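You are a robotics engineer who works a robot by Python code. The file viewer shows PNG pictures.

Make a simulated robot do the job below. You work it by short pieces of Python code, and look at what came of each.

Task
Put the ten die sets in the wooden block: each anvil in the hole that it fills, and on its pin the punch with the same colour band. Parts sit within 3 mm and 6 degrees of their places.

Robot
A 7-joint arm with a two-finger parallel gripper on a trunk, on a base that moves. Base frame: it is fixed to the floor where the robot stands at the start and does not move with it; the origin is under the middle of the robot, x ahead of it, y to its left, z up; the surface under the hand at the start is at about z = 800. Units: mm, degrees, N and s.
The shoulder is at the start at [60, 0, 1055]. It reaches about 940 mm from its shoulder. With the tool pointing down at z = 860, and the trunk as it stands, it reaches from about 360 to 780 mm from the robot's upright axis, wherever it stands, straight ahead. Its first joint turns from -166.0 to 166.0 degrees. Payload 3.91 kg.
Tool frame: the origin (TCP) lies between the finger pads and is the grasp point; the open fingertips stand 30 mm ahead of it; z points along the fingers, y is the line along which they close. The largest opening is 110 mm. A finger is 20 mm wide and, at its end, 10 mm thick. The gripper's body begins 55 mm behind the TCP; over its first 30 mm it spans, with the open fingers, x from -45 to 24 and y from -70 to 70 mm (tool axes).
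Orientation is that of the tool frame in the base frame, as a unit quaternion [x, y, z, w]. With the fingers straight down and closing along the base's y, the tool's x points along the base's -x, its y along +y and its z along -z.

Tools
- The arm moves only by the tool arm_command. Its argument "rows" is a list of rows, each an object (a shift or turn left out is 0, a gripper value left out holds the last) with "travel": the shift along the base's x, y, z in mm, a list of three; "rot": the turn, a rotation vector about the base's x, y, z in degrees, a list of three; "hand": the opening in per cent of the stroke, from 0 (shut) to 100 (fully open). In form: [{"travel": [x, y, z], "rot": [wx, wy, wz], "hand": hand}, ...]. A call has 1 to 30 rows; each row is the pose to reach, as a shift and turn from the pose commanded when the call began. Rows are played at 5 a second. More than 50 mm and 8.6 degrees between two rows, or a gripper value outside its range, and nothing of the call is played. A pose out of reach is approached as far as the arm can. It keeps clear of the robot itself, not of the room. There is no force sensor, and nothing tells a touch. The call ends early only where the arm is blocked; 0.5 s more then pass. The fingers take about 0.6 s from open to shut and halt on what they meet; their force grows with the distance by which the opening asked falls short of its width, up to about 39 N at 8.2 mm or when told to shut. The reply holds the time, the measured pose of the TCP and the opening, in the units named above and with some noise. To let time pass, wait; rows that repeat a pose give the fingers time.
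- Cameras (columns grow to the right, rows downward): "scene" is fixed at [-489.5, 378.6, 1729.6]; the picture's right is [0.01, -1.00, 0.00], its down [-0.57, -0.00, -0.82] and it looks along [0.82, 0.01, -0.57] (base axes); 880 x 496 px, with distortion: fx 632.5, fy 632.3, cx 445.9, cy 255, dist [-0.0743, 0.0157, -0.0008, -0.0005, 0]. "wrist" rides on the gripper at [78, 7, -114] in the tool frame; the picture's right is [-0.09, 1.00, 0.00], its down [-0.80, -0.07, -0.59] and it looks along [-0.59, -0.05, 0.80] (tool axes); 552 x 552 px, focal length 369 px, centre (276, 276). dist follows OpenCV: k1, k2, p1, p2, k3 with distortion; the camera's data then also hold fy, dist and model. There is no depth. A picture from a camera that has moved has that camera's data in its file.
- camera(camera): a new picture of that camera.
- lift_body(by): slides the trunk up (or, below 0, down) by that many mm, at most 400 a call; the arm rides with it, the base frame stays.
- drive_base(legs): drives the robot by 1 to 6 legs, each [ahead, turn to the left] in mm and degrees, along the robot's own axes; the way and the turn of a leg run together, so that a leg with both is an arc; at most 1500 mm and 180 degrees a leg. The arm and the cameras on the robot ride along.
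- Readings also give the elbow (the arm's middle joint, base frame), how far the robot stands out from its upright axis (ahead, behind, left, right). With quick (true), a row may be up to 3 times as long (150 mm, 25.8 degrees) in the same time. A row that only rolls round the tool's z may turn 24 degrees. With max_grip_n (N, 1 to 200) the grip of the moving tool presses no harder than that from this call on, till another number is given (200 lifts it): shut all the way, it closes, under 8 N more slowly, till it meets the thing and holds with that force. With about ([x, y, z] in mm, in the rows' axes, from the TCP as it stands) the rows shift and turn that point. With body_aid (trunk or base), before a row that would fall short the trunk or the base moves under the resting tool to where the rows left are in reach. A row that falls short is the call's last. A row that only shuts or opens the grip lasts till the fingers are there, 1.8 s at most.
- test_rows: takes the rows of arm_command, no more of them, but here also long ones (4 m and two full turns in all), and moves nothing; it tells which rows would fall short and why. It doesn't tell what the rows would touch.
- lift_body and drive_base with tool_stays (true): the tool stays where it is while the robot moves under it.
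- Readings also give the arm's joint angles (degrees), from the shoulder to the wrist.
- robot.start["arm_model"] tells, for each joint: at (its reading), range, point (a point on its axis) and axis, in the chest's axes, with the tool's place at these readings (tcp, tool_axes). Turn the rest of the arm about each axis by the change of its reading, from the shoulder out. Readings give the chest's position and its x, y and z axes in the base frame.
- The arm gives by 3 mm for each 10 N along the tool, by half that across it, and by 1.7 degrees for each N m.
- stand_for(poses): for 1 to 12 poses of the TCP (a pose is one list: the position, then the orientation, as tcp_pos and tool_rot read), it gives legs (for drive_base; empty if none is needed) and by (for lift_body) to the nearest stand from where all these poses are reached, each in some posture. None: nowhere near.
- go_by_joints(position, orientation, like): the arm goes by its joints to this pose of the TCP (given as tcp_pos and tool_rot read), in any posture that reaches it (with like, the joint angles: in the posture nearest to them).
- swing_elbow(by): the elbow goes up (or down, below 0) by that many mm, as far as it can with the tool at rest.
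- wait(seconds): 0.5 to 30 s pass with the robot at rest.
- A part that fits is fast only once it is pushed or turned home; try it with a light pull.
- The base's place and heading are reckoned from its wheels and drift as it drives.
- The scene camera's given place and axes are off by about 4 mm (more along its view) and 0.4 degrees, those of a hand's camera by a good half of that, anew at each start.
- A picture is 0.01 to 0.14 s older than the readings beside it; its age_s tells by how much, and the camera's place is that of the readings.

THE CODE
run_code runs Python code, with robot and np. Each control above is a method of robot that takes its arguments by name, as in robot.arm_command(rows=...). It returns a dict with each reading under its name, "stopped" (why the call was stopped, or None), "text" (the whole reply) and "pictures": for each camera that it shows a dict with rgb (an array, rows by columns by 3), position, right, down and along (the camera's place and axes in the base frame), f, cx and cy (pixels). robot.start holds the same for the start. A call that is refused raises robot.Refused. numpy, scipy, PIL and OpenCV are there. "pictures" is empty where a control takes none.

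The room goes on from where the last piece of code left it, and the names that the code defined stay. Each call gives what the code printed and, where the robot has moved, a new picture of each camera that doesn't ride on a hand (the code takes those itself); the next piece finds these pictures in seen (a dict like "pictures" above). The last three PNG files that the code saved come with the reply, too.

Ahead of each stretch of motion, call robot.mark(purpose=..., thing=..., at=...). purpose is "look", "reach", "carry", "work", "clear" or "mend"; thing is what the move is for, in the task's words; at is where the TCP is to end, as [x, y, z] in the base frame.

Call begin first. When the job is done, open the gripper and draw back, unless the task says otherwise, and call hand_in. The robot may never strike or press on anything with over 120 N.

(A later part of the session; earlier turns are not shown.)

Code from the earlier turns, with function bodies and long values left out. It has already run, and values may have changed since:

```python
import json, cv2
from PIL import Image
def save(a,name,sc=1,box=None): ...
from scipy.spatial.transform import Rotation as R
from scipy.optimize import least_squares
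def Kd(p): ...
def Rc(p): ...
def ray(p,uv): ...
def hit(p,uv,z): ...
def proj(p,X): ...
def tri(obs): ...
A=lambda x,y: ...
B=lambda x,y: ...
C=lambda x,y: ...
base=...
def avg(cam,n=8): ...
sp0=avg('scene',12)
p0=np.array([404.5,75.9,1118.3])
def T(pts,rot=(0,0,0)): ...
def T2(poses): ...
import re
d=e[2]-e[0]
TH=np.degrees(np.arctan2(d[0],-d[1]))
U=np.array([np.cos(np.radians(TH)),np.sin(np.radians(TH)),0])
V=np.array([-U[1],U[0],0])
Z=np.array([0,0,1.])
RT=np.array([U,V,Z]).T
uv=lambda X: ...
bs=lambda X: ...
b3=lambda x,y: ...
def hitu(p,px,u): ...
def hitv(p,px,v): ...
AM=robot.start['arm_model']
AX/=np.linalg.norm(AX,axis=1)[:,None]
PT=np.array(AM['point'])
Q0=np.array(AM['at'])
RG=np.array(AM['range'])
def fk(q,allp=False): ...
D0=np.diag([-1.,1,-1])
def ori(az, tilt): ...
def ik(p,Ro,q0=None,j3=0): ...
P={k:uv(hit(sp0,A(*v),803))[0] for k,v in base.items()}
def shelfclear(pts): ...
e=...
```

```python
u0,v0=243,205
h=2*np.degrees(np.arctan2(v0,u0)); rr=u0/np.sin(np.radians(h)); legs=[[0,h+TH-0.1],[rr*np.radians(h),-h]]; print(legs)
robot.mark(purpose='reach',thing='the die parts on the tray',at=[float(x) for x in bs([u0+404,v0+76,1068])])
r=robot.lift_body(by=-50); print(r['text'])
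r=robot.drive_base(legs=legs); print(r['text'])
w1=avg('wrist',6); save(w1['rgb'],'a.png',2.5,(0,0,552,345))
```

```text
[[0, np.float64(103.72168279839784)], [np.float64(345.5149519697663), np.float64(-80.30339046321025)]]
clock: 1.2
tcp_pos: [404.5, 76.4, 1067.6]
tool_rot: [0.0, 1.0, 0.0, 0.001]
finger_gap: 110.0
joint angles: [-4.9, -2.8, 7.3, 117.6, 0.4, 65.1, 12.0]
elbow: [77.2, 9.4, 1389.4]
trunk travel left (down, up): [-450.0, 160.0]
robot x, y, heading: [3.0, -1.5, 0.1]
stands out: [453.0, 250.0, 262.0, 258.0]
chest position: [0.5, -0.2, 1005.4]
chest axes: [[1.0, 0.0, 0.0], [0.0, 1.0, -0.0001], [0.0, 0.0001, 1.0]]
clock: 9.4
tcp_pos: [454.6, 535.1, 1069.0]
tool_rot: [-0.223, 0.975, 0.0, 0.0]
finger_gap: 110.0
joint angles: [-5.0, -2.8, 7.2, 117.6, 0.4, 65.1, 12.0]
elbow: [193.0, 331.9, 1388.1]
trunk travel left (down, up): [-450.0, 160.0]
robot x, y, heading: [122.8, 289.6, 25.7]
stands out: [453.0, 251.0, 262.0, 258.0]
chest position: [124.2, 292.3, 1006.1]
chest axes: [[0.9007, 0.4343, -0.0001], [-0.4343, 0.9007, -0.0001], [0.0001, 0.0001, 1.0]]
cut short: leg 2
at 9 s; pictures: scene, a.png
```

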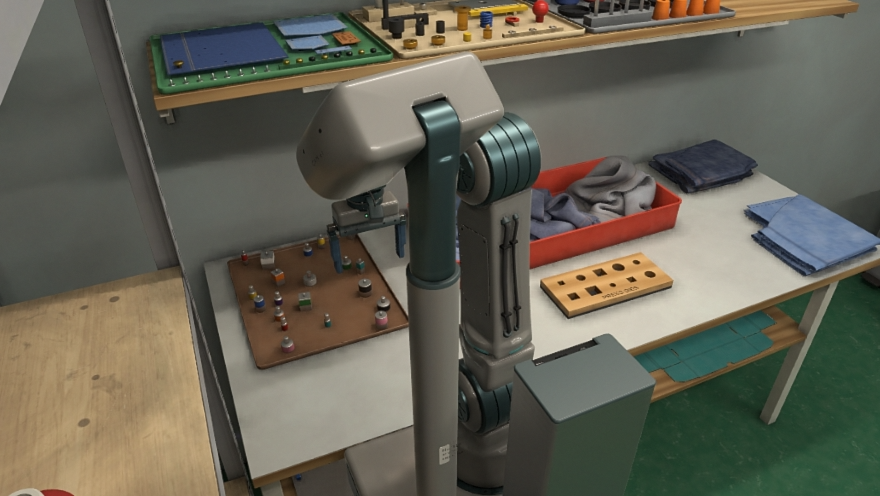

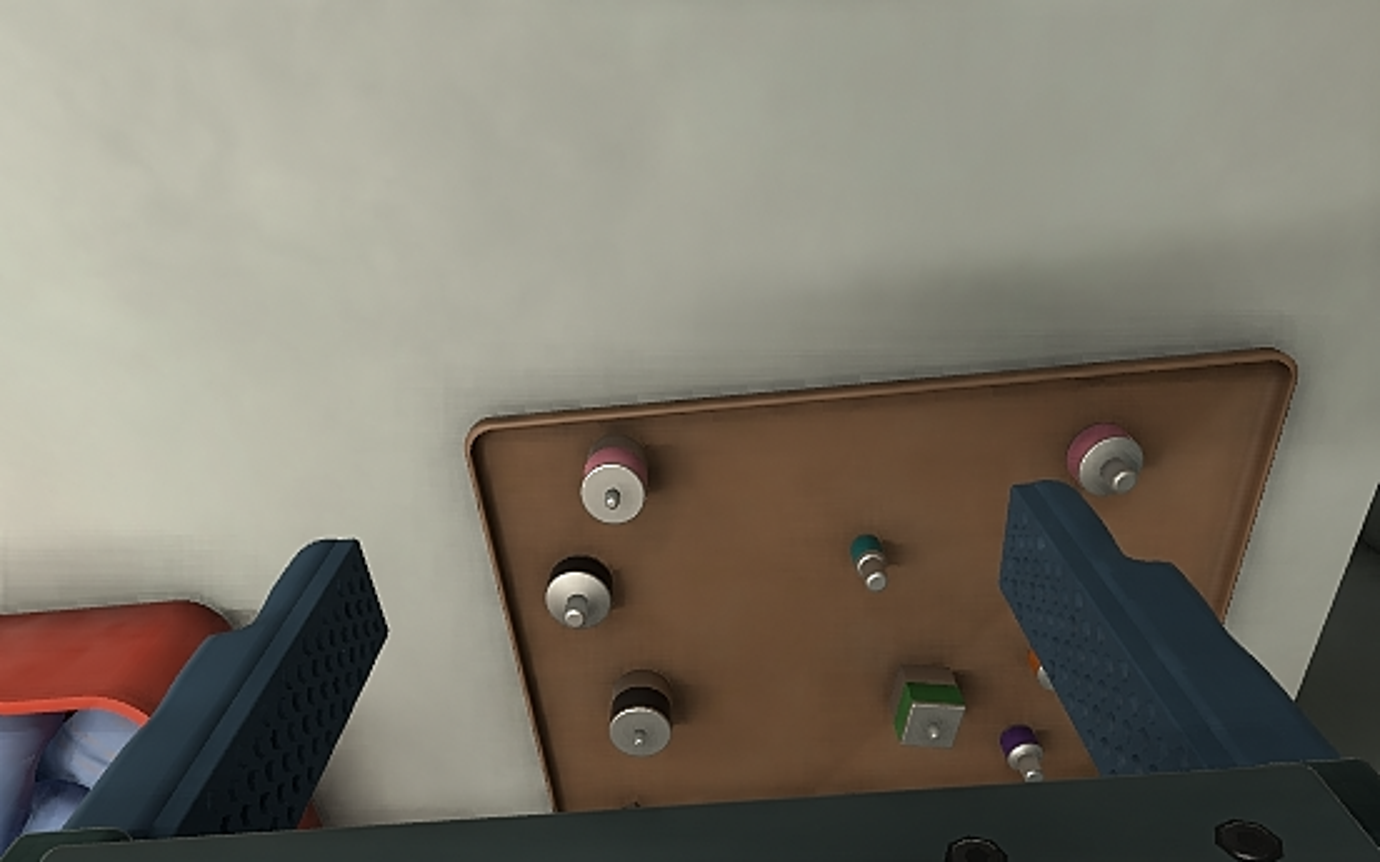

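```python
print({k:v for k,v in r.items() if k not in('text','pictures')})
sp1=avg('scene',10)
save(sp1['rgb'],'a.png',7,(290,390,470,496))
save(sp0['rgb'],'b.png',7,(500,390,680,496))
print(uv([122.8,289.6,0]),uv([124.2,292.3,0]))
for z in (800,845,880):
    print(z,uv(hit(sp1,[(346,451),(412,428)],z)),hit(sp0,[(544,446)],z+50))
print('wrist tray',uv(hit(w1,[(466/2.5,425/2.5),(1298/2.5,350/2.5)],808)),uv(hit(w1,[(612/2.5,494/2.5),(639/2.5,732/2.5)],840)))
```

```text
{'stopped': None, 'clock': 9.4, 'tcp_pos': [454.6, 535.1, 1069.0], 'tool_rot': [-0.223, 0.975, 0.0, 0.0], 'finger_gap': 110.0, 'joint angles': [-5.0, -2.8, 7.2, 117.6, 0.4, 65.1, 12.0], 'elbow': [193.0, 331.9, 1388.1], 'trunk travel left (down, up)': [-450.0, 160.0], 'robot x, y, heading': [122.8, 289.6, 25.7], 'stands out': [453.0, 251.0, 262.0, 258.0], 'chest position': [124.2, 292.3, 1006.1], 'chest axes': [[0.9007, 0.4343, -0.0001], [-0.4343, 0.9007, -0.0001], [0.0001, 0.0001, 1.0]], 'cut short': 'leg 2'}
[228.2 216.5   0. ] [230.5 218.5   0. ]
800 [[430.  426.5 800. ]
 [433.1 299.4 800. ]] [[198.7 216.9 850. ]]
845 [[394.7 432.1 845. ]
 [397.7 311.2 845. ]] [[163.5 225.2 895. ]]
880 [[367.3 436.5 880. ]
 [370.2 320.3 880. ]] [[136.1 231.6 930. ]]
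wrist tray [[687.1 213.5 808. ]
 [672.7 549.2 808. ]] [[706.4 274.7 840. ]
 [828.6 275.7 840. ]]
at 9 s; pictures: a.png, b.png
```

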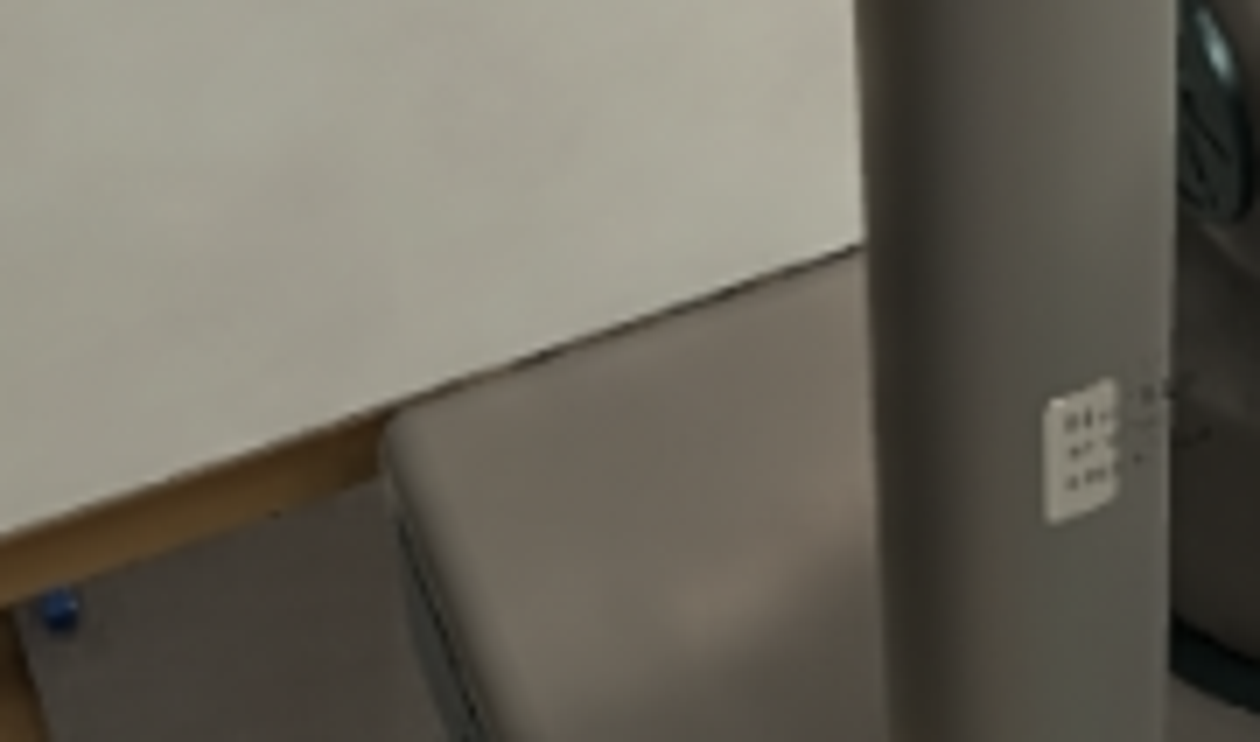

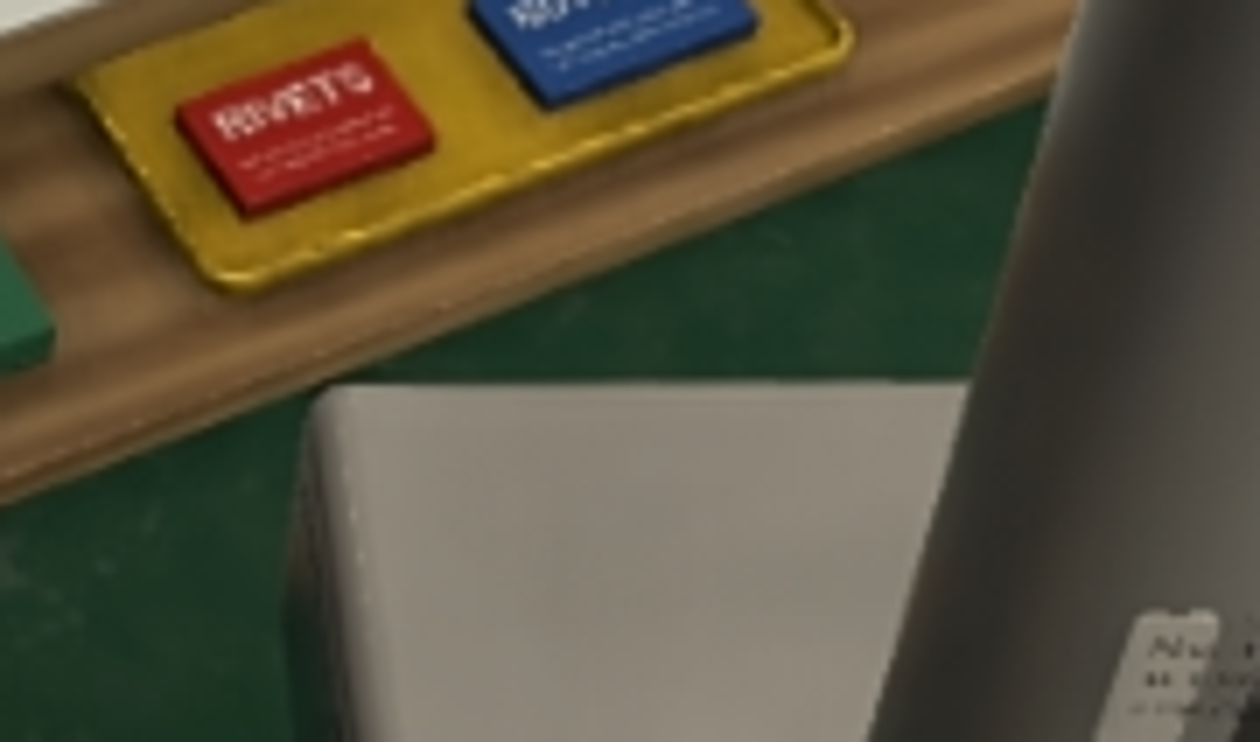

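```python
np.set_printoptions(precision=2,suppress=True,linewidth=170)
rs=[robot.camera(camera='wrist') for _ in range(8)]
print(rs[0].keys())
for x in rs:
    p=x['pictures']['wrist'];print(p['position'],np.round(p['along']*1000,1),np.round(p['right']*1000,1),p['age_s'],p['rgb'][100:103,100,0])
r0=robot.start['pictures'].keys();print(r0)
save(w1['rgb'],'a.png',8,(200,160,300,320))
save(w1['rgb'],'b.png',8,(320,155,480,320))
```

```text
dict_keys(['stopped', 'text', 'taken', 'pictures'])
[ 381.7  507.1 1182.5] [ 554.8  212.  -804.6] [-355.   934.8    1.6] 0.029 [183 184 185]
[ 381.7  507.1 1182.5] [ 554.8  212.  -804.6] [-355.   934.8    1.6] 0.029 [186 186 186]
[ 381.7  507.1 1182.5] [ 554.8  212.  -804.6] [-355.   934.8    1.6] 0.029 [186 186 184]
[ 381.7  507.1 1182.5] [ 554.8  212.  -804.6] [-355.   934.8    1.6] 0.029 [172 171 174]
[ 381.7  507.1 1182.5] [ 554.8  212.  -804.6] [-355.   934.8    1.6] 0.029 [183 184 183]
[ 381.7  507.1 1182.5] [ 554.8  212.  -804.6] [-355.   934.8    1.6] 0.029 [188 188 190]
[ 381.7  507.1 1182.5] [ 554.8  212.  -804.6] [-355.   934.8    1.6] 0.029 [195 194 193]
[ 381.7  507.1 1182.5] [ 554.8  212.  -804.6] [-355.   934.8    1.6] 0.029 [194 194 193]
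dict_keys(['scene', 'wrist'])
at 9 s; pictures: a.png, b.png
```

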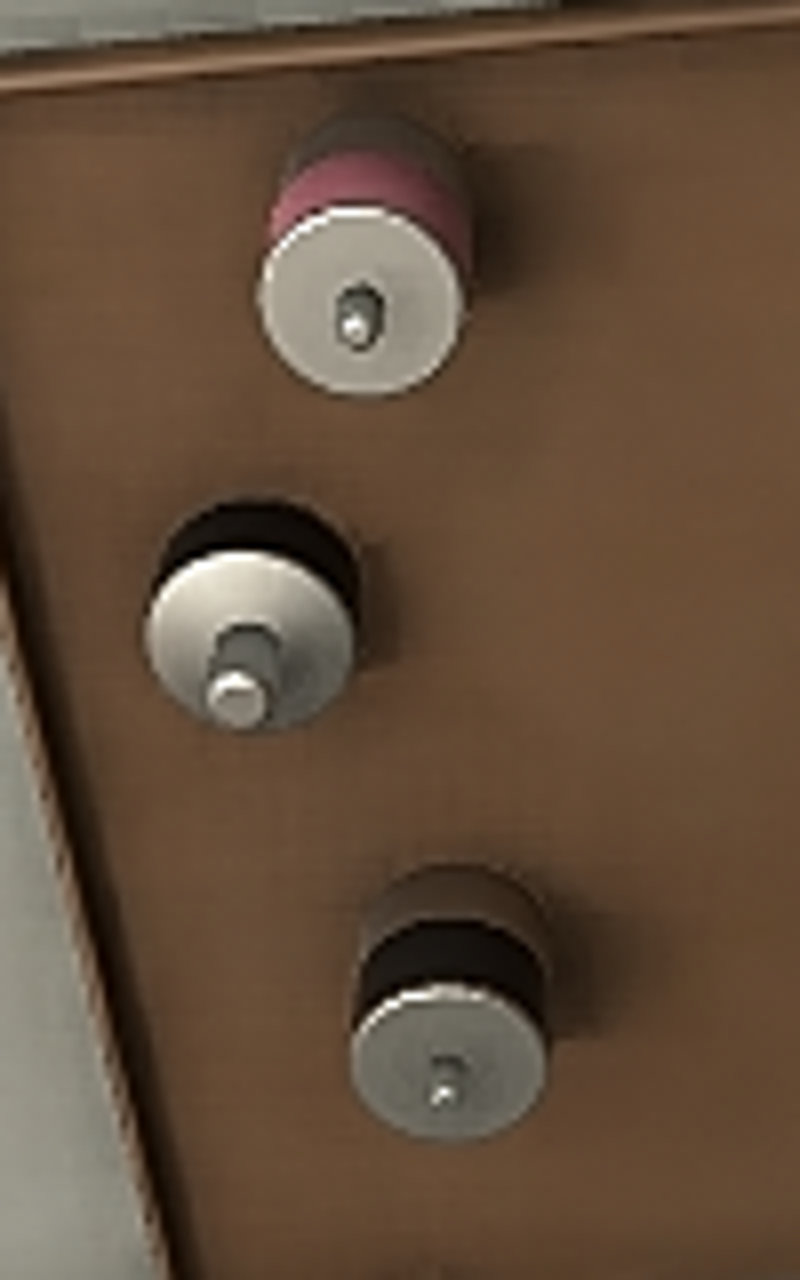

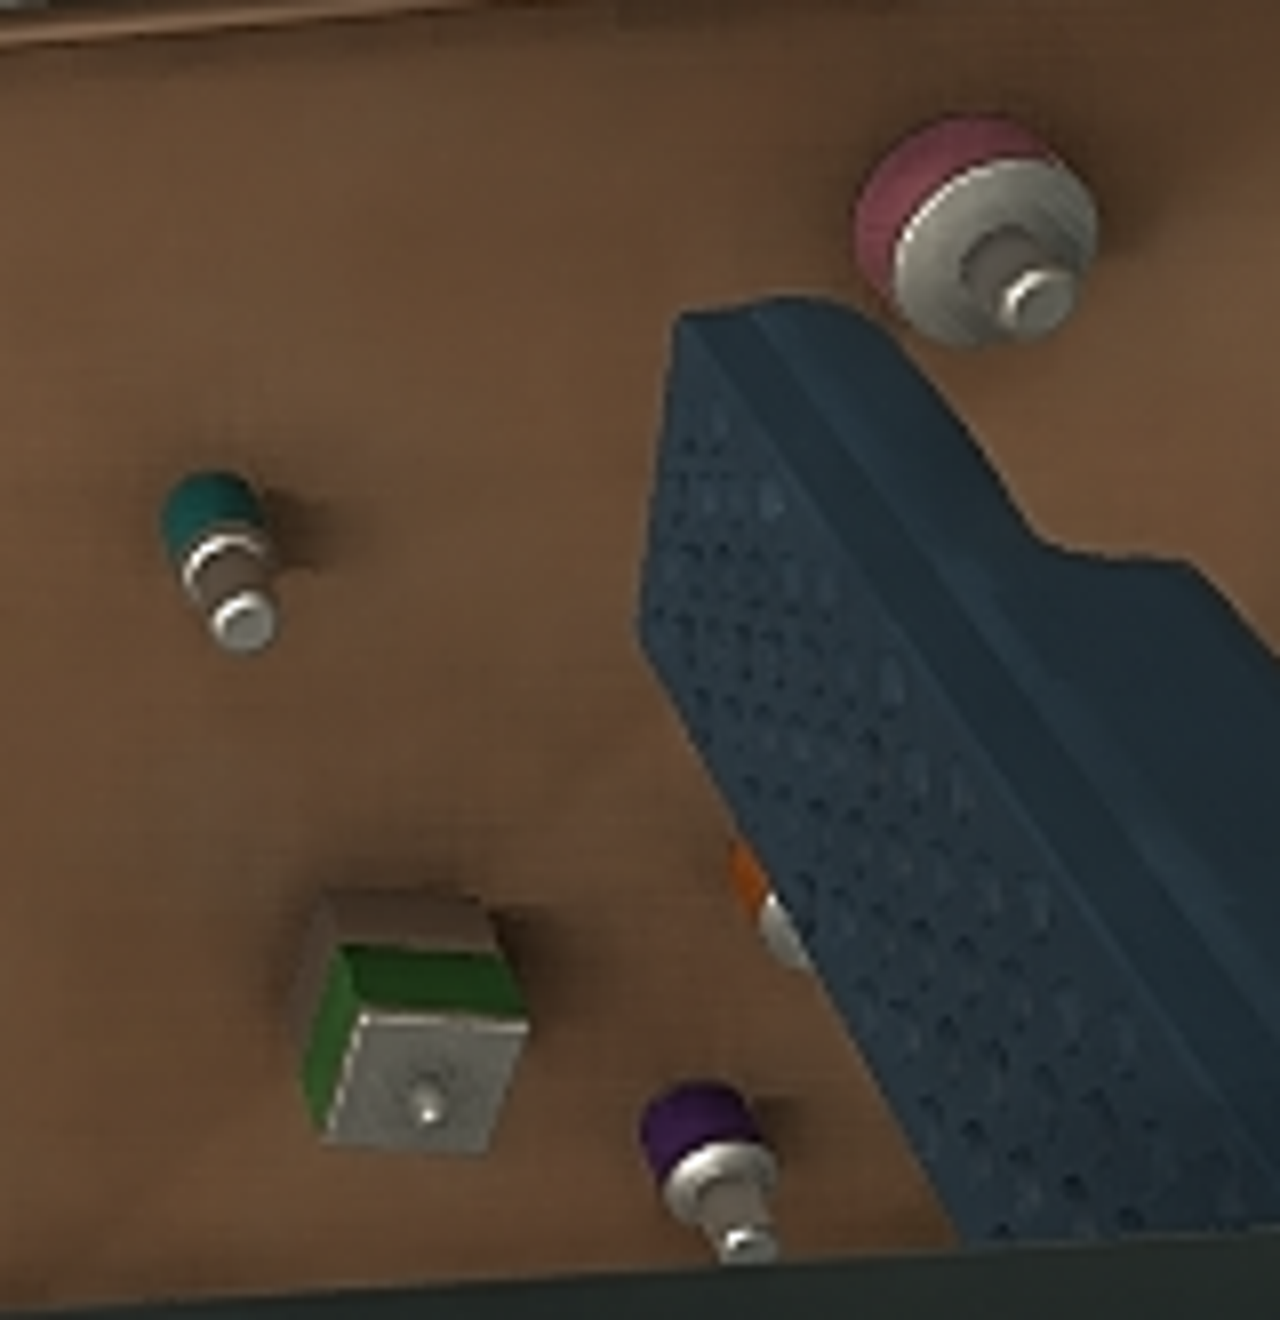

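```python
from scipy.spatial.transform import Slerp
import pickle
def tp(p):  # picture in bench axes
    q=dict(p)
    for k in('position','right','down','along'): q[k]=uv(p[k])
    return q
cmd={'p':uv(r['tcp_pos']),'R':RT.T@R.from_quat(r['tool_rot']).as_matrix(),'h':100.}
last=r; LOG=[]; V_={}
def meas(r=None):
    r=r or last; return uv(r['tcp_pos']),RT.T@R.from_quat(r['tool_rot']).as_matrix()
def plan(wps,step=42,rstep=7.5,ease=True,round_=25):
    # wps: list of (p,R,hand%) ; smooth path from the commanded pose
    W=[(cmd['p'],cmd['R'],cmd['h'])]
    for w in wps:
        W.append((np.array(w[0],float),W[-1][1] if len(w)<2 or w[1] is None else w[1],W[-1][2] if len(w)<3 or w[2] is None else w[2]))
    L=[max(np.linalg.norm(b[0]-a[0])/step,np.degrees(R.from_matrix(b[1]@a[1].T).magnitude())/rstep,1e-3) for a,b in zip(W,W[1:])]
    S=np.r_[0,np.cumsum(L)];tot=S[-1]
    if ease and tot>1.5:
        n=int(np.ceil(tot+1.2)); w=np.ones(n); w[0]=.55; w[-1]=.3
        if n>3: w[-2]=.75
        while tot/w.sum()>1.05: w=np.insert(w,1,1.)
        s=np.cumsum(w)/w.sum()*tot
    else:
        n=max(1,int(np.ceil(tot))); s=np.linspace(0,tot,n+1)[1:]
    sl=Slerp(S,R.from_matrix([w[1] for w in W]));Pp=np.array([w[0] for w in W]);H=[w[2] for w in W]
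    f=lambda t:np.array([np.interp(t,S,Pp[:,i]) for i in range(3)])
    out=[]
    for t in s:
        t=min(t,tot);d=min(round_/step,t,tot-t)
        p=np.mean([f(t+d*k) for k in(-1,-.5,0,.5,1)],0)
        out.append((p,sl(t).as_matrix(),float(np.interp(t,S,H))))
    return out
def rows_of(path):
    return [{'travel':[float(x) for x in bs(p-cmd['p'])],'rot':[float(x) for x in bs(R.from_matrix(Rm@cmd['R'].T).as_rotvec(degrees=True))],'hand':float(np.clip(h,0,100))} for p,Rm,h in path]
def play(path,verbose=True,test=True,**kw):
    global last
    for i in range(0,len(path),30):
        seg=path[i:i+30];rows=rows_of(seg)
        if test:
            t=robot.test_rows(rows=rows)['text']
            if 'every row' not in t: raise RuntimeError(t)
        last=robot.arm_command(rows=rows,**kw)
        cmd.update(p=seg[-1][0].copy(),R=seg[-1][1].copy(),h=seg[-1][2])
        p,Rm=meas();LOG.append((dict(cmd),{k:v for k,v in last.items() if k!='pictures'}))
        extra={k:v for k,v in last.items() if k not in r_keys}
        if verbose: print('t',last['clock'],'cmd',cmd['p'],'err',p-cmd['p'],'rot',R.from_matrix(Rm@cmd['R'].T).as_rotvec(degrees=True),'gap',last['finger_gap'],'elb',uv(last['elbow']).round(),'ch',last['chest position'][2],last['stopped'] or '',extra or '')
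        if last['stopped']: raise RuntimeError(last['text'])
    return last
r_keys=set(r.keys())-{'cut short'}
def go(wps,step=42,rstep=7.5,ease=True,**kw): return play(plan(wps,step,rstep,ease),**kw)
def snap(name,n=4):
    p=tp(avg('wrist',n));p['cmd']=dict(cmd);p['tcp']=meas();p['gap']=last['finger_gap'];p['q']=last['joint angles'];V_[name]=p;return p
def mark(purpose,thing,p): robot.mark(purpose=purpose,thing=thing,at=[float(x) for x in bs(p)])
hp=lambda mm:mm/1.1
snap('t0',6)
mark('reach','pink anvil',[706,275,853])
go([([690,283,985],ori(0,0),hp(75))]);p=snap('t1');save(p['rgb'],'a.png',2.5,(0,0,552,345))
go([([706,275,905],ori(0,0),hp(55))]);p=snap('t2');save(p['rgb'],'b.png',2.5,(0,0,552,345))
print(last['text'])
for k in('t0','t1','t2'):
    p=V_[k];print((p['position']-p['tcp'][0])@p['tcp'][1],(p['position']-p['cmd']['p'])@p['cmd']['R'],1000*p['along']@p['cmd']['R'],1000*p['right']@p['cmd']['R'])
```

```text
t 10.7 cmd [690. 283. 985.] err [-0.4   0.47 -0.4 ] rot [0.05 0.22 0.02] gap 74.9 elb [ 396.  235. 1371.] ch 1006.1  {"joints allow a turn about the tool's z of": [170.0, -190.0]}
t 12.0 cmd [706. 275. 905.] err [ 0.56  0.32 -1.5 ] rot [-0.27 -0.18  0.14] gap 54.9 elb [ 452.  233. 1350.] ch 1006.1  {"joints allow a turn about the tool's z of": [220.0, -240.0]}
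clock: 12.0
tcp_pos: [538.0, 534.4, 903.5]
tool_rot: [-0.205, 0.979, -0.002, 0.002]
finger_gap: 54.9
joint angles: [-2.0, 19.8, 3.8, 119.6, -2.3, 40.6, 9.5]
elbow: [320.9, 394.2, 1349.5]
joints allow a turn about the tool's z of: [220.0, -240.0]
trunk travel left (down, up): [-450.0, 160.0]
robot x, y, heading: [122.8, 289.6, 25.7]
stands out: [530.0, 251.0, 262.0, 258.0]
chest position: [123.9, 292.3, 1006.1]
chest axes: [[0.9008, 0.4343, 0.0001], [-0.4343, 0.9008, -0.0002], [-0.0002, 0.0001, 1.0]]
[  77.82    6.47 -113.5 ] [  77.82    6.47 -113.5 ] [-591.8   -50.25  804.6 ] [-86.65 996.18  -1.6 ]
[  76.4     7.01 -113.4 ] [  76.36    7.35 -113.3 ] [-590.03  -52.83  805.7 ] [-88.23 996.14   0.7 ]
[  77.32    5.31 -114.77] [  77.13    6.   -113.  ] [-594.18  -55.08  802.5 ] [-85.89 996.28   4.9 ]
at 12 s; pictures: scene, a.png, b.png
```

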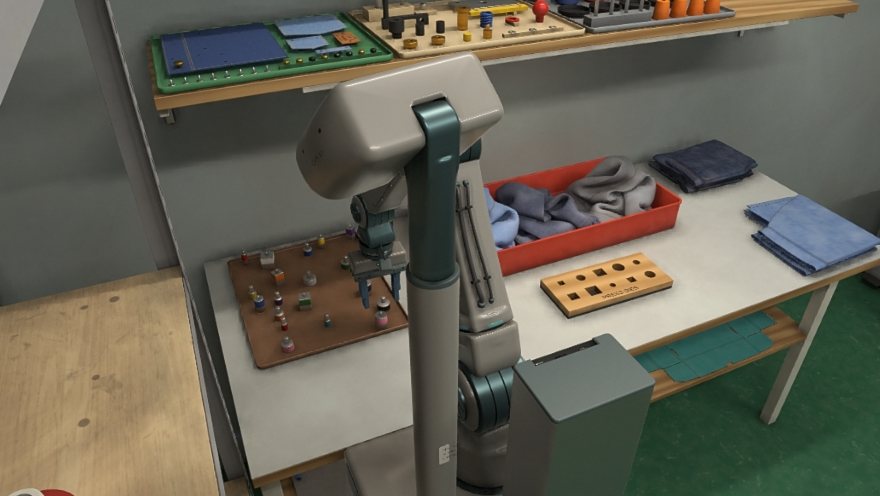

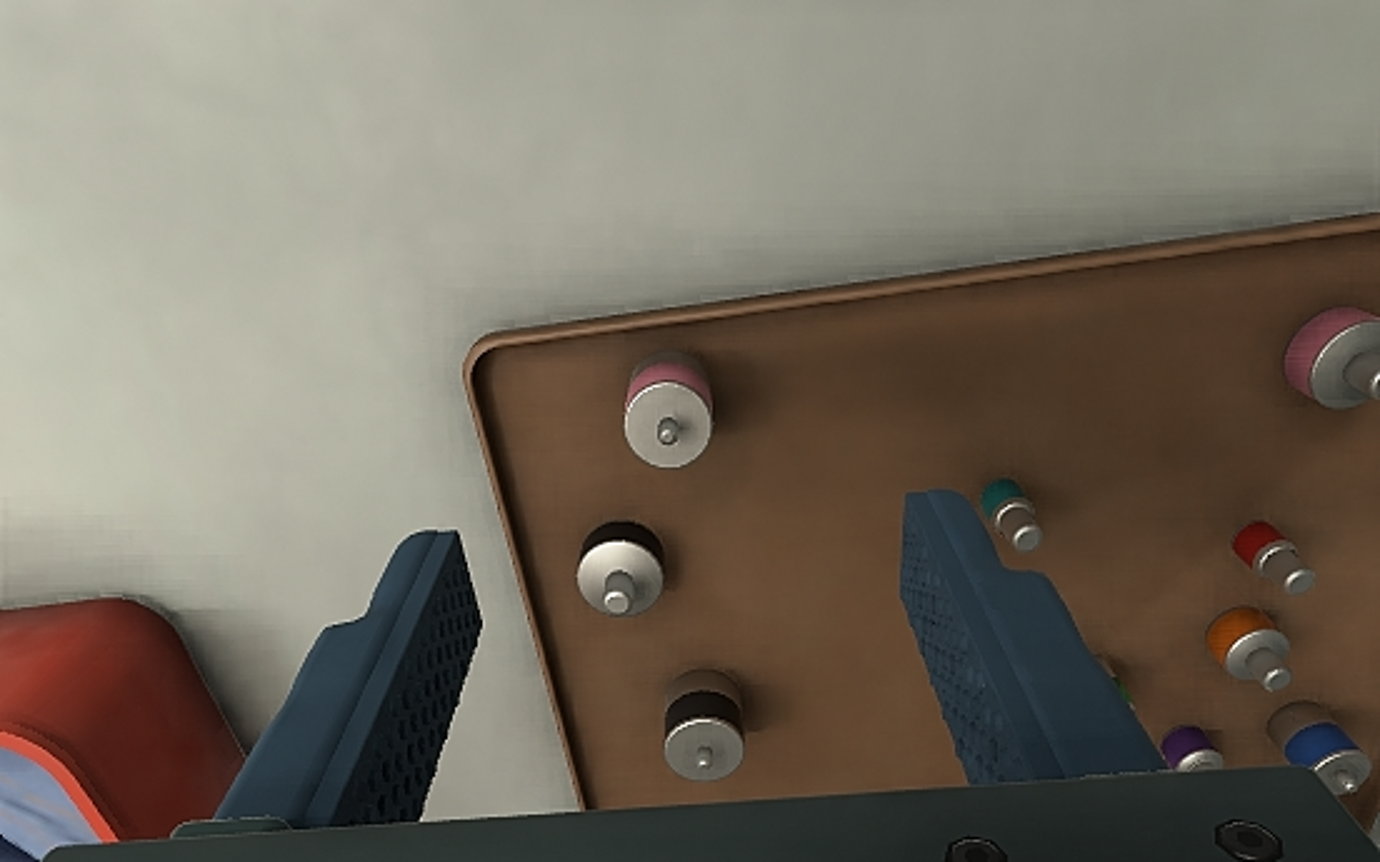

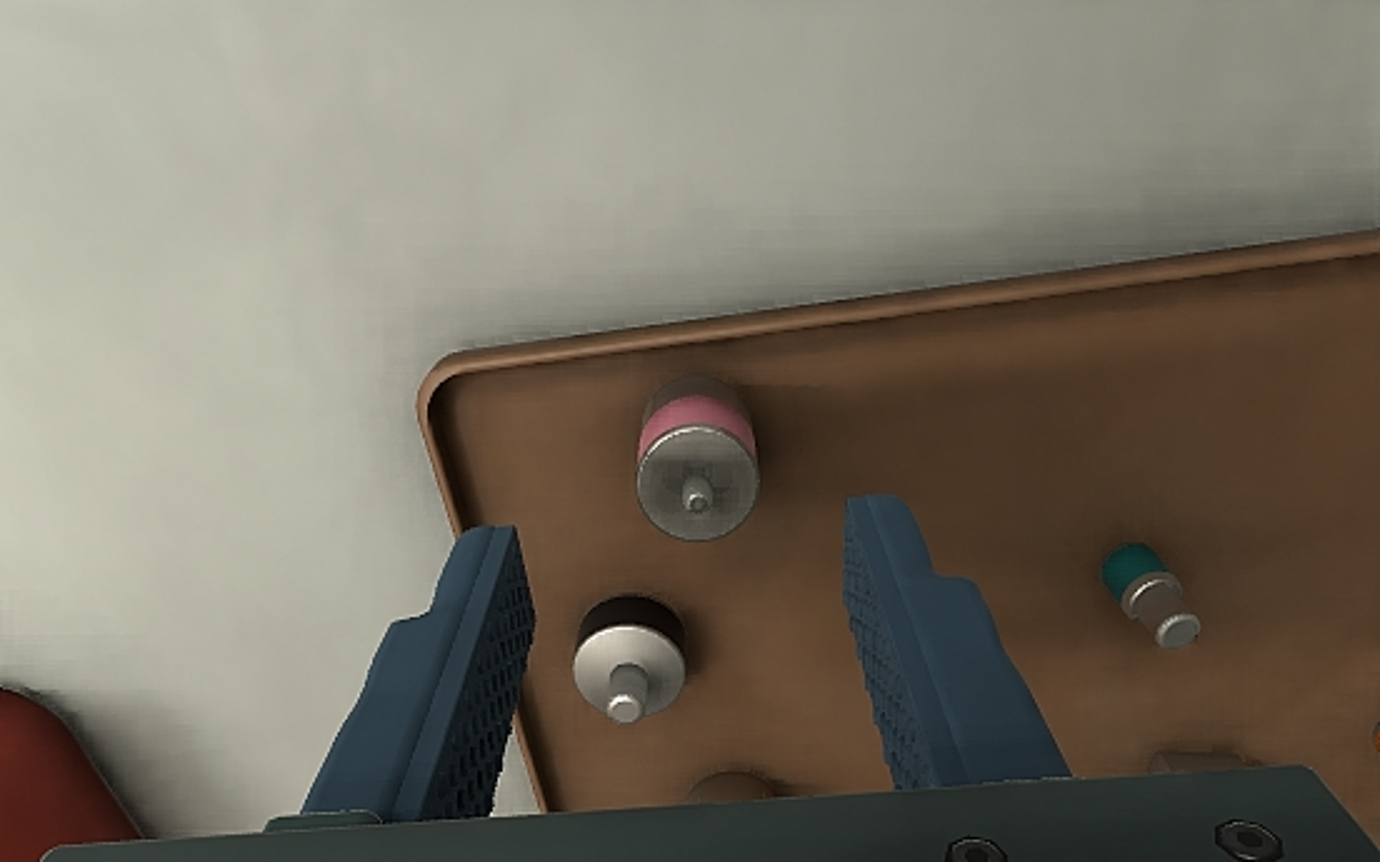

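```python
def crop(p,c,hw=40,sc=10,curves=(),gain=1.,hh=None):
    hh=hh or hw
    x0,y0=int(round(c[0]))-hw,int(round(c[1]))-hh
    im=Image.fromarray(np.clip(p['rgb']*gain,0,255).astype(np.uint8)).crop((x0,y0,x0+2*hw,y0+2*hh)).resize((2*hw*sc,2*hh*sc),Image.BICUBIC)
    a=np.array(im)
    for cu in curves:
        col=(0,255,0)
        if isinstance(cu,tuple): cu,col=cu
        for x,y in cu: cv2.circle(a,(int(round((x-x0+.5)*sc-.5)),int(round((y-y0+.5)*sc-.5))),1,col,-1)
    return a
def tile(ims,name,nc=3):
    h=max(i.shape[0] for i in ims);w=max(i.shape[1] for i in ims);nr=(len(ims)+nc-1)//nc
    a=np.zeros((nr*h,min(nc,len(ims))*w,3),np.uint8)
    for k,i in enumerate(ims): a[(k//nc)*h:(k//nc)*h+i.shape[0],(k%nc)*w:(k%nc)*w+i.shape[1]]=i
    Image.fromarray(a).save(name)
F=lambda x,y:(x/2.5-.5,y/2.5-.5)
print(tri([(V_['t0'],F(612,494)),(V_['t1'],F(668,425)),(V_['t2'],F(698,484))]))
print(tri([(V_['t0'],F(574,618)),(V_['t1'],F(617,602)),(V_['t2'],F(624,708))]))
print(tri([(V_['t0'],F(876,580)),(V_['t1'],F(1026,537)),(V_['t2'],F(1178,631))]))
tile([crop(V_['t2'],F(698,460),40,9,gain=1.5),crop(V_['t2'],F(628,660),40,9,gain=1.3),crop(V_['t2'],F(1150,595),40,9,gain=1.3),crop(V_['t1'],F(704,725),40,9,gain=1.3)],'a.png',2)
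```

```text
(array([708.96, 274.41, 835.68]), [array([0.72, 1.1 ]), array([-0.71, -0.58]), array([-0.42, -1.28])])
(array([762.75, 252.52, 841.95]), [array([0.25, 0.9 ]), array([-0.61, -1.04]), array([ 0.31, -0.23])])
(array([753.71, 382.73, 837.03]), [array([-0.16,  1.49]), array([-0.01, -0.89]), array([ 0.32, -1.55])])
at 12 s; pictures: a.png
```

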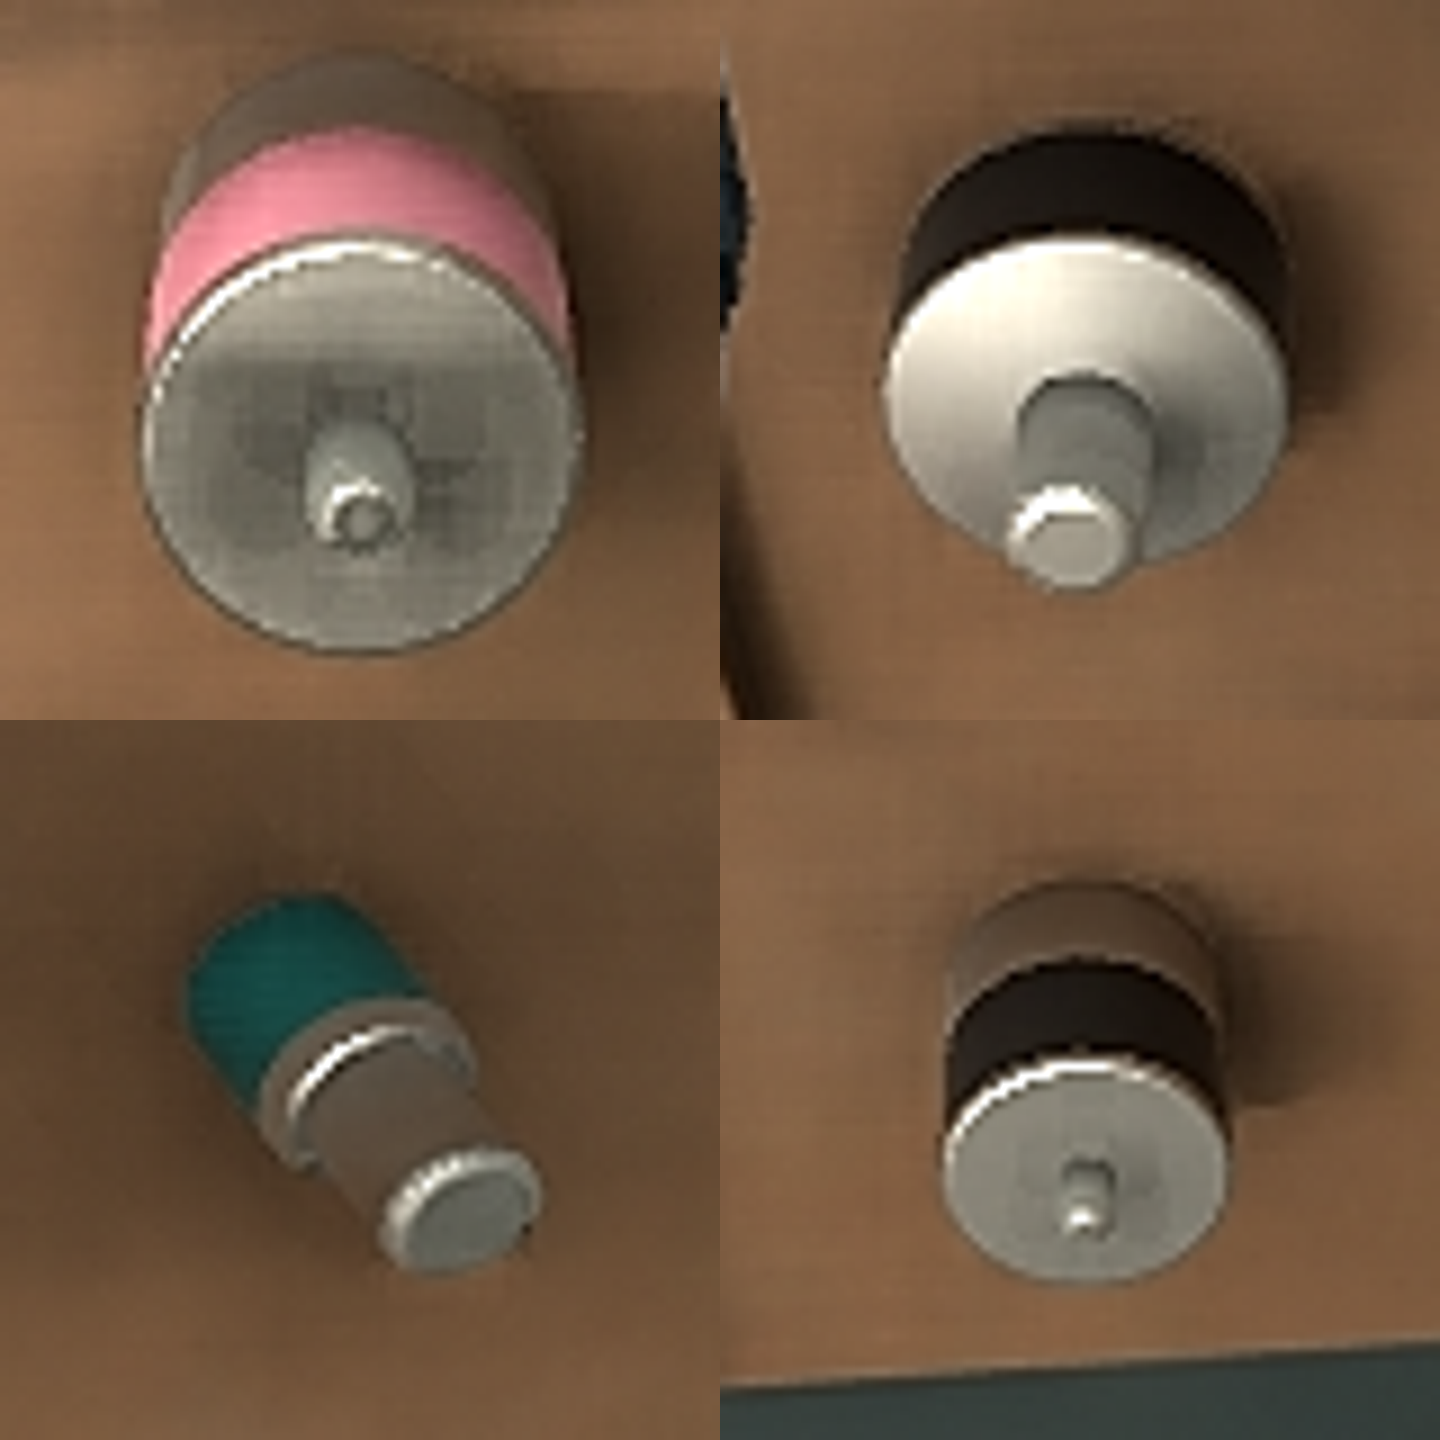

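```python
from scipy.ndimage import map_coordinates, gaussian_filter
def cam_of(p): return np.array(p['position'],float),Rc(p)
def pj(cam,X):
    c=(np.asarray(X)-cam[0])@cam[1]; return 369.1*c[...,:2]/c[...,2:3]+CC
CC=np.array([275.5,275.5])
def edges(img,px,nrm,rng=2.5,mode='any',sig=0.8):
    s=np.arange(-rng-1,rng+1.001,0.125);P_=px[:,None,:]+nrm[:,None,:]*s[None,:,None];tg=np.c_[-nrm[:,1],nrm[:,0]]
    pr=0
    for k in(-.7,0,.7):
        Q=P_+k*tg[:,None,:]
        pr=pr+np.stack([map_coordinates(img[...,c],[Q[...,1],Q[...,0]],order=1,mode='nearest') for c in range(3)],-1)/3
    from scipy.ndimage import gaussian_filter1d
    g=gaussian_filter1d(pr,sig*8*.6,axis=1,order=1)*8
    if isinstance(mode,str):
        if mode=='any': m=np.linalg.norm(g,axis=2)
        elif mode=='chroma': m=np.linalg.norm(g-g.mean(2,keepdims=True),axis=2)
        elif mode=='up': m=g.sum(2)/1.7
        elif mode=='down': m=-g.sum(2)/1.7
    else: m=g@np.array(mode,float)
    m2=m.copy();m2[:,np.abs(s)>rng]=-1e9
    i=m2.argmax(1);ar=np.arange(len(i));a,b,c=m[ar,i-1],m[ar,i],m[ar,i+1]
    ok=(b>=a)&(b>=c);off=s[i]+.125*np.clip(.5*(a-c)/np.minimum(a-2*b+c,-1e-9),-1,1)
    return off,np.where(ok,np.maximum(b,0),0)
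def arc(c,r,z,a0,a1,n=20):
    a=np.radians(np.linspace(a0,a1,n));return np.c_[c[0]+r*np.cos(a),c[1]+r*np.sin(a),np.full(n,z)],np.c_[-np.sin(a),np.cos(a),0*a]
def seg(a,b,n=8,m=.12):
    a=np.array(a,float);b=np.array(b,float);t=np.linspace(m,1-m,n)[:,None];return a+(b-a)*t,np.tile((b-a)/np.linalg.norm(b-a),(n,1))
def efit(x0,model,rngs=(3,2,1.5,1.2),prior=None,minm=4,fs=.3):
    # model(x)-> list of (view,cam,X,T,mode); normal = image tangent turned by 90 deg
    x=np.array(x0,float)
    for rg in rngs:
        obs=[]
        for p,cam,X,Tn,mode in model(x):
            a=pj(cam,X);t=pj(cam,X+.1*Tn)-a;t/=np.linalg.norm(t,axis=1)[:,None];n=np.c_[t[:,1],-t[:,0]]
            off,m=edges(p['rgb'],a,n,rg,mode);w=np.clip(m/15,0,1)*(m>minm)
            ins=(a>3).all(1)&(a<548).all(1);w=w*ins
            if 'mask' in p:
                ai=np.clip(a.round().astype(int),0,551);w=w*(p['mask'][ai[:,1],ai[:,0]]==0)
            obs.append((a+n*off[:,None],n,w))
        def f(x):
            r_=[((pj(cam,X)-o)*n).sum(1)*w for (p,cam,X,Tn,mode),(o,n,w) in zip(model(x),obs)]
            if prior: r_.append(np.ravel(prior(x)))
            return np.concatenate(r_)
        s=least_squares(f,x,loss='soft_l1',f_scale=fs,x_scale='jac');x=s.x
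    nw=sum((o[2]>0).sum() for o in obs)
    efit.obs=obs;efit.rms=np.sqrt((s.fun**2).sum()/max(nw,1));efit.n=nw;efit.J=s.jac
    return x
def azto(cam,c): return np.degrees(np.arctan2(cam[0][1]-c[1],cam[0][0]-c[0]))
def m_round(p,cam,c,zt,r,blo,zb=None):
    a=azto(cam,c);L=[(p,cam,*arc(c,r,zt-.4,a+95,a+265,24),'chroma'),(p,cam,*arc(c,r,zt-blo,a-65,a+65,20),'any')]
    if zb is not None: L.append((p,cam,*arc(c,r,zb,a-55,a+55,14),'any'))
    L.append((p,cam,*arc(c,r,zt-1.5,a-75,a+75,20),'chroma'))
    return L
def overlay(p,L): return [pj(cam,X) for q,cam,X,_,_ in L if q is p]
def mod(x):
    L=[]
    for i,k in enumerate(('t0','t1','t2')):
        p=V_[k];cam=cam_of(p);cam=(cam[0]+np.r_[x[6+2*i:8+2*i],0],cam[1]);L+=m_round(p,cam,x[:2],x[2],x[3],x[4],x[5])
    return L
x=efit([709,274.4,835.7,13,17,803]+[0]*6,mod,prior=lambda x:x[6:]*.5);print(x,efit.rms)
tile([crop(V_[k],pj(cam_of(V_[k]),[709,274,825]),36,7,overlay(V_[k],mod(x)),1.4) for k in('t0','t1','t2')],'a.png')
```

```text
[708.57 275.04 840.23  12.9   17.64 809.02   1.44   0.1   -0.61  -0.39  -0.13   0.25] 0.27421921859371867
at 12 s; pictures: a.png
```

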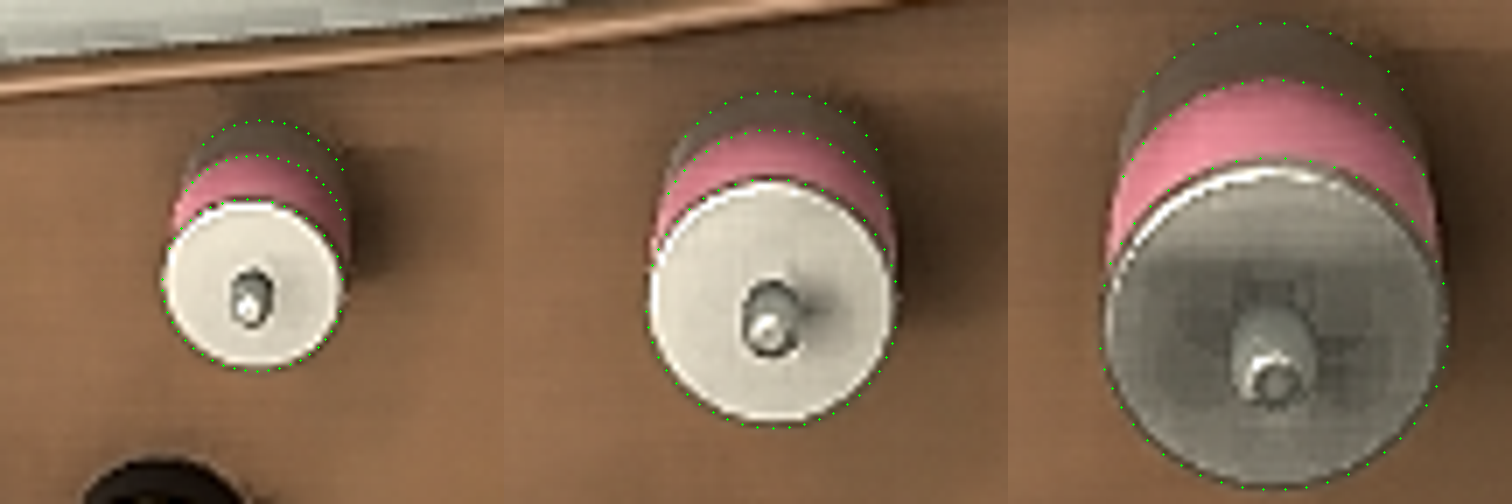

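```python
MR0=Rc({'right':np.array([-87.2,996.1,1.4]),'down':np.array([-801.1,-69.4,-594.5]),'along':np.array([-592.,-53.,804.2])});MT0=np.array([77.2,6.6,-113.7])
mcam=(MT0,MR0)
def fing(g,s): return np.vstack([seg([10,s*g/2,30],[-10,s*g/2,30],8,0)[0],seg([10,s*g/2,30],[10,s*g/2,-20],12,0)[0],seg([-10,s*g/2,30],[-10,s*g/2,-20],12,0)[0]])
ims=[]
for s in(-1,1):
    for k in('t0','t1','t2'):
        p=V_[k];g=p['gap'];ims.append(crop(p,pj(mcam,[0,s*g/2,15]),42,6,[pj(mcam,fing(g,s))],1.8))
tile(ims,'a.png')
```

```text
at 12 s; pictures: a.png
```

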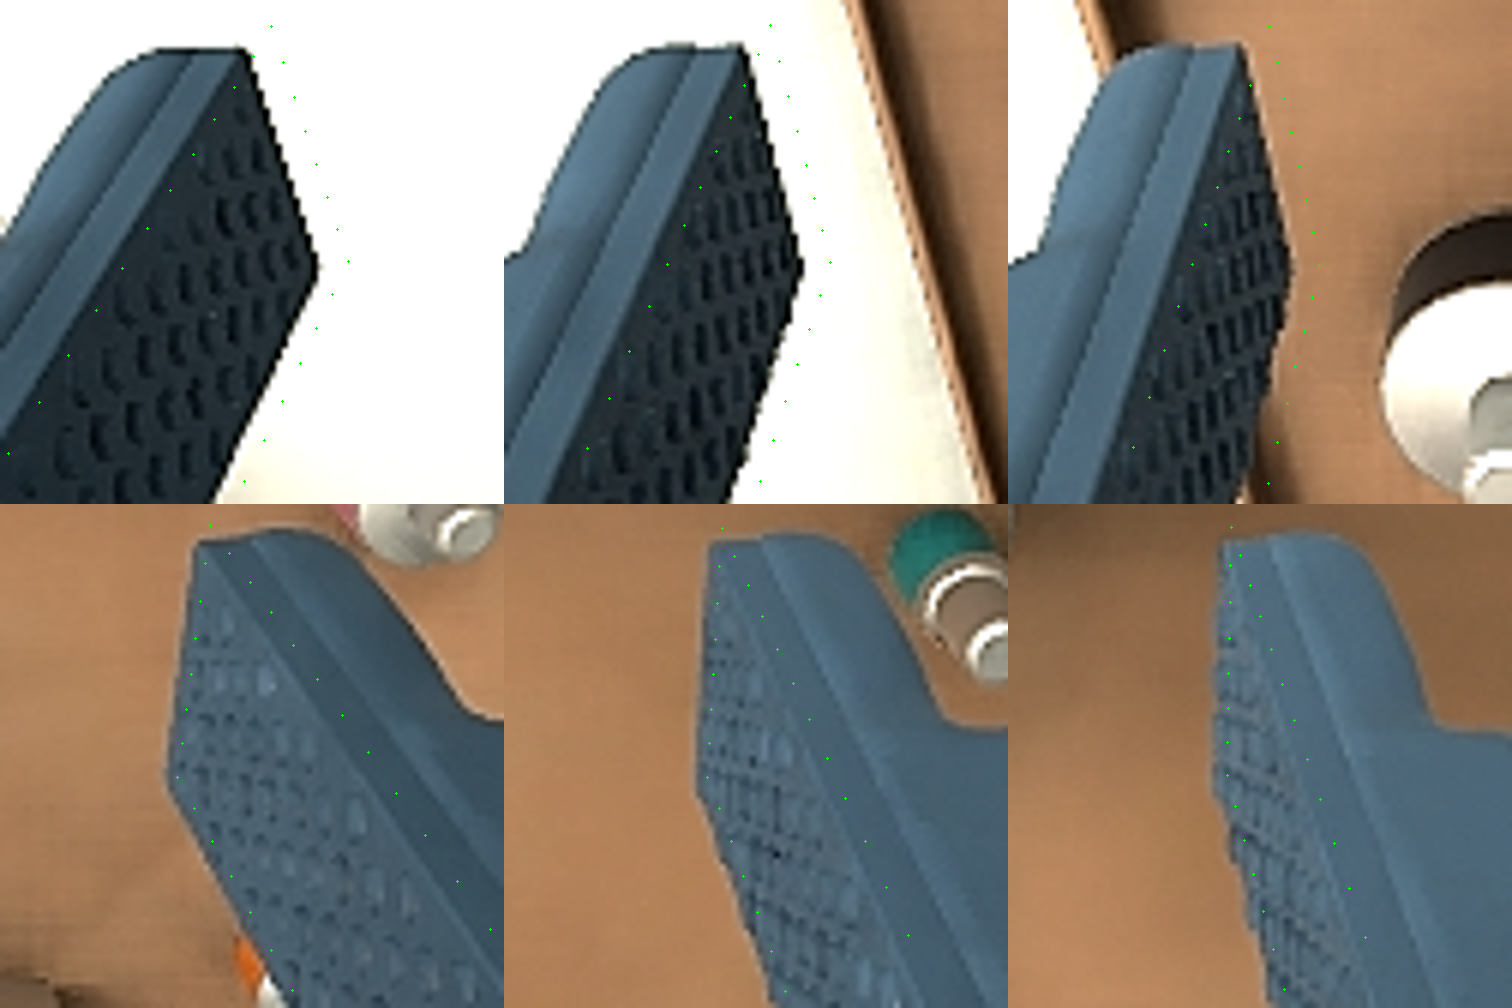

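```python
def uncrop(c,hw,sc,xy,hh=None):
    hh=hh or hw
    return np.array([int(round(c[0]))-hw+(xy[0]+.5)/sc-.5,int(round(c[1]))-hh+(xy[1]+.5)/sc-.5])
dat={(-1,'t0'):[(247,48),(319,268)],(-1,'t1'):[(240,46),(299,268)],(-1,'t2'):[(233,46),(285,268)],(1,'t0'):[(196,37),(166,281)],(1,'t1'):[(205,39),(192,286)],(1,'t2'):[(212,37),(205,286)]}
FO=[]
for (s,k),xy in dat.items():
    g=V_[k]['gap'];c=pj(mcam,[0,s*g/2,15])
    FO+=[((1,s,g),uncrop(c,42,6,xy[0])),((-1,s,g),uncrop(c,42,6,xy[1]))]
def mount(x): return (MT0+x[:3],R.from_rotvec(x[3:6],degrees=True).as_matrix()@MR0)
def ff(x):
    m=mount(x);return np.r_[np.concatenate([(pj(m,[a*x[6],s*(g/2+x[7]),30])-o)/.4 for (a,s,g),o in FO]),x[:3]/2,x[3:6]/.25,(x[6]-10)/1,x[7]/.5]
s=least_squares(ff,[0]*6+[10,0]);print(s.x,s.fun)
XM=s.x[:6].copy();MT,MR=mount(XM)
def camc(p): return (p['cmd']['p']+p['cmd']['R']@MT,p['cmd']['R']@MR)
def mod(x):
    L=[]
    for i,k in enumerate(('t0','t1','t2')):
        p=V_[k];cam=camc(p);cam=(cam[0]+np.r_[x[6+2*i:8+2*i],0],cam[1]);L+=m_round(p,cam,x[:2],x[2],x[3],x[4],x[5])
    return L
x=efit([709,276.4,838,13,17,806]+[0]*6,mod,prior=lambda x:x[6:]*.5);print(x,efit.rms)
```

```text
[0.49 1.6  0.61 0.04 0.04 0.   9.65 0.52] [-0.75 -1.58  0.7   0.78 -0.11 -1.23  0.17  1.36  0.45 -0.81 -0.17  2.39  0.46  0.87  0.02  0.26 -0.17  1.04 -0.24 -1.98 -0.91  1.68  0.7  -2.83  0.25  0.8   0.3   0.16
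  0.16  0.01 -0.35  1.05]
[707.17 276.09 841.1   12.83  17.65 810.     0.56   0.66  -0.83   0.11   0.08  -1.38] 0.27957018978408
at 12 s; pictures: none, as the robot has not moved
```

```python
go([([707.3,276.3,860],ori(0,0),hp(42))],step=25);p=snap('t3')
ks=('t0','t1','t2','t3')
def mod(x,cf=None):
    L=[]
    for i,k in enumerate(ks):
        p=V_[k];cam=CF(p);cam=(cam[0]+np.r_[x[6+2*i:8+2*i],0],cam[1]);L+=m_round(p,cam,x[:2],x[2],x[3],x[4],x[5])
    return L
for CF in(cam_of,camc):
    x=efit([707.5,276,840,13,17,809]+[0]*8,mod,rngs=(5,3,2,1.5,1.2),prior=lambda x:x[6:]*.5);print(x,efit.rms)
tile([crop(V_['t3'],pj(camc(V_['t3']),[707,276,830]),60,9,overlay(V_['t3'],mod(x)),1.5)],'a.png')
```

```text
t 13.4 cmd [707.3 276.3 860. ] err [ 0.28  0.87 -0.5 ] rot [-0.38 -0.15  0.14] gap 41.9 elb [ 485.  239. 1333.] ch 1006.1  {"joints allow a turn about the tool's z of": [220.0, -240.0]}
[709.77 275.02 836.36  13.12  17.82 804.46   0.83   0.47  -0.86  -0.2   -0.59   0.37   0.61  -0.86] 0.2867741911230715
[708.27 275.91 838.42  12.99  17.73 806.76   0.42   0.78  -0.73   0.08   0.05  -1.47   0.07  -0.  ] 0.289942119851887
at 13 s; pictures: scene, a.png
```

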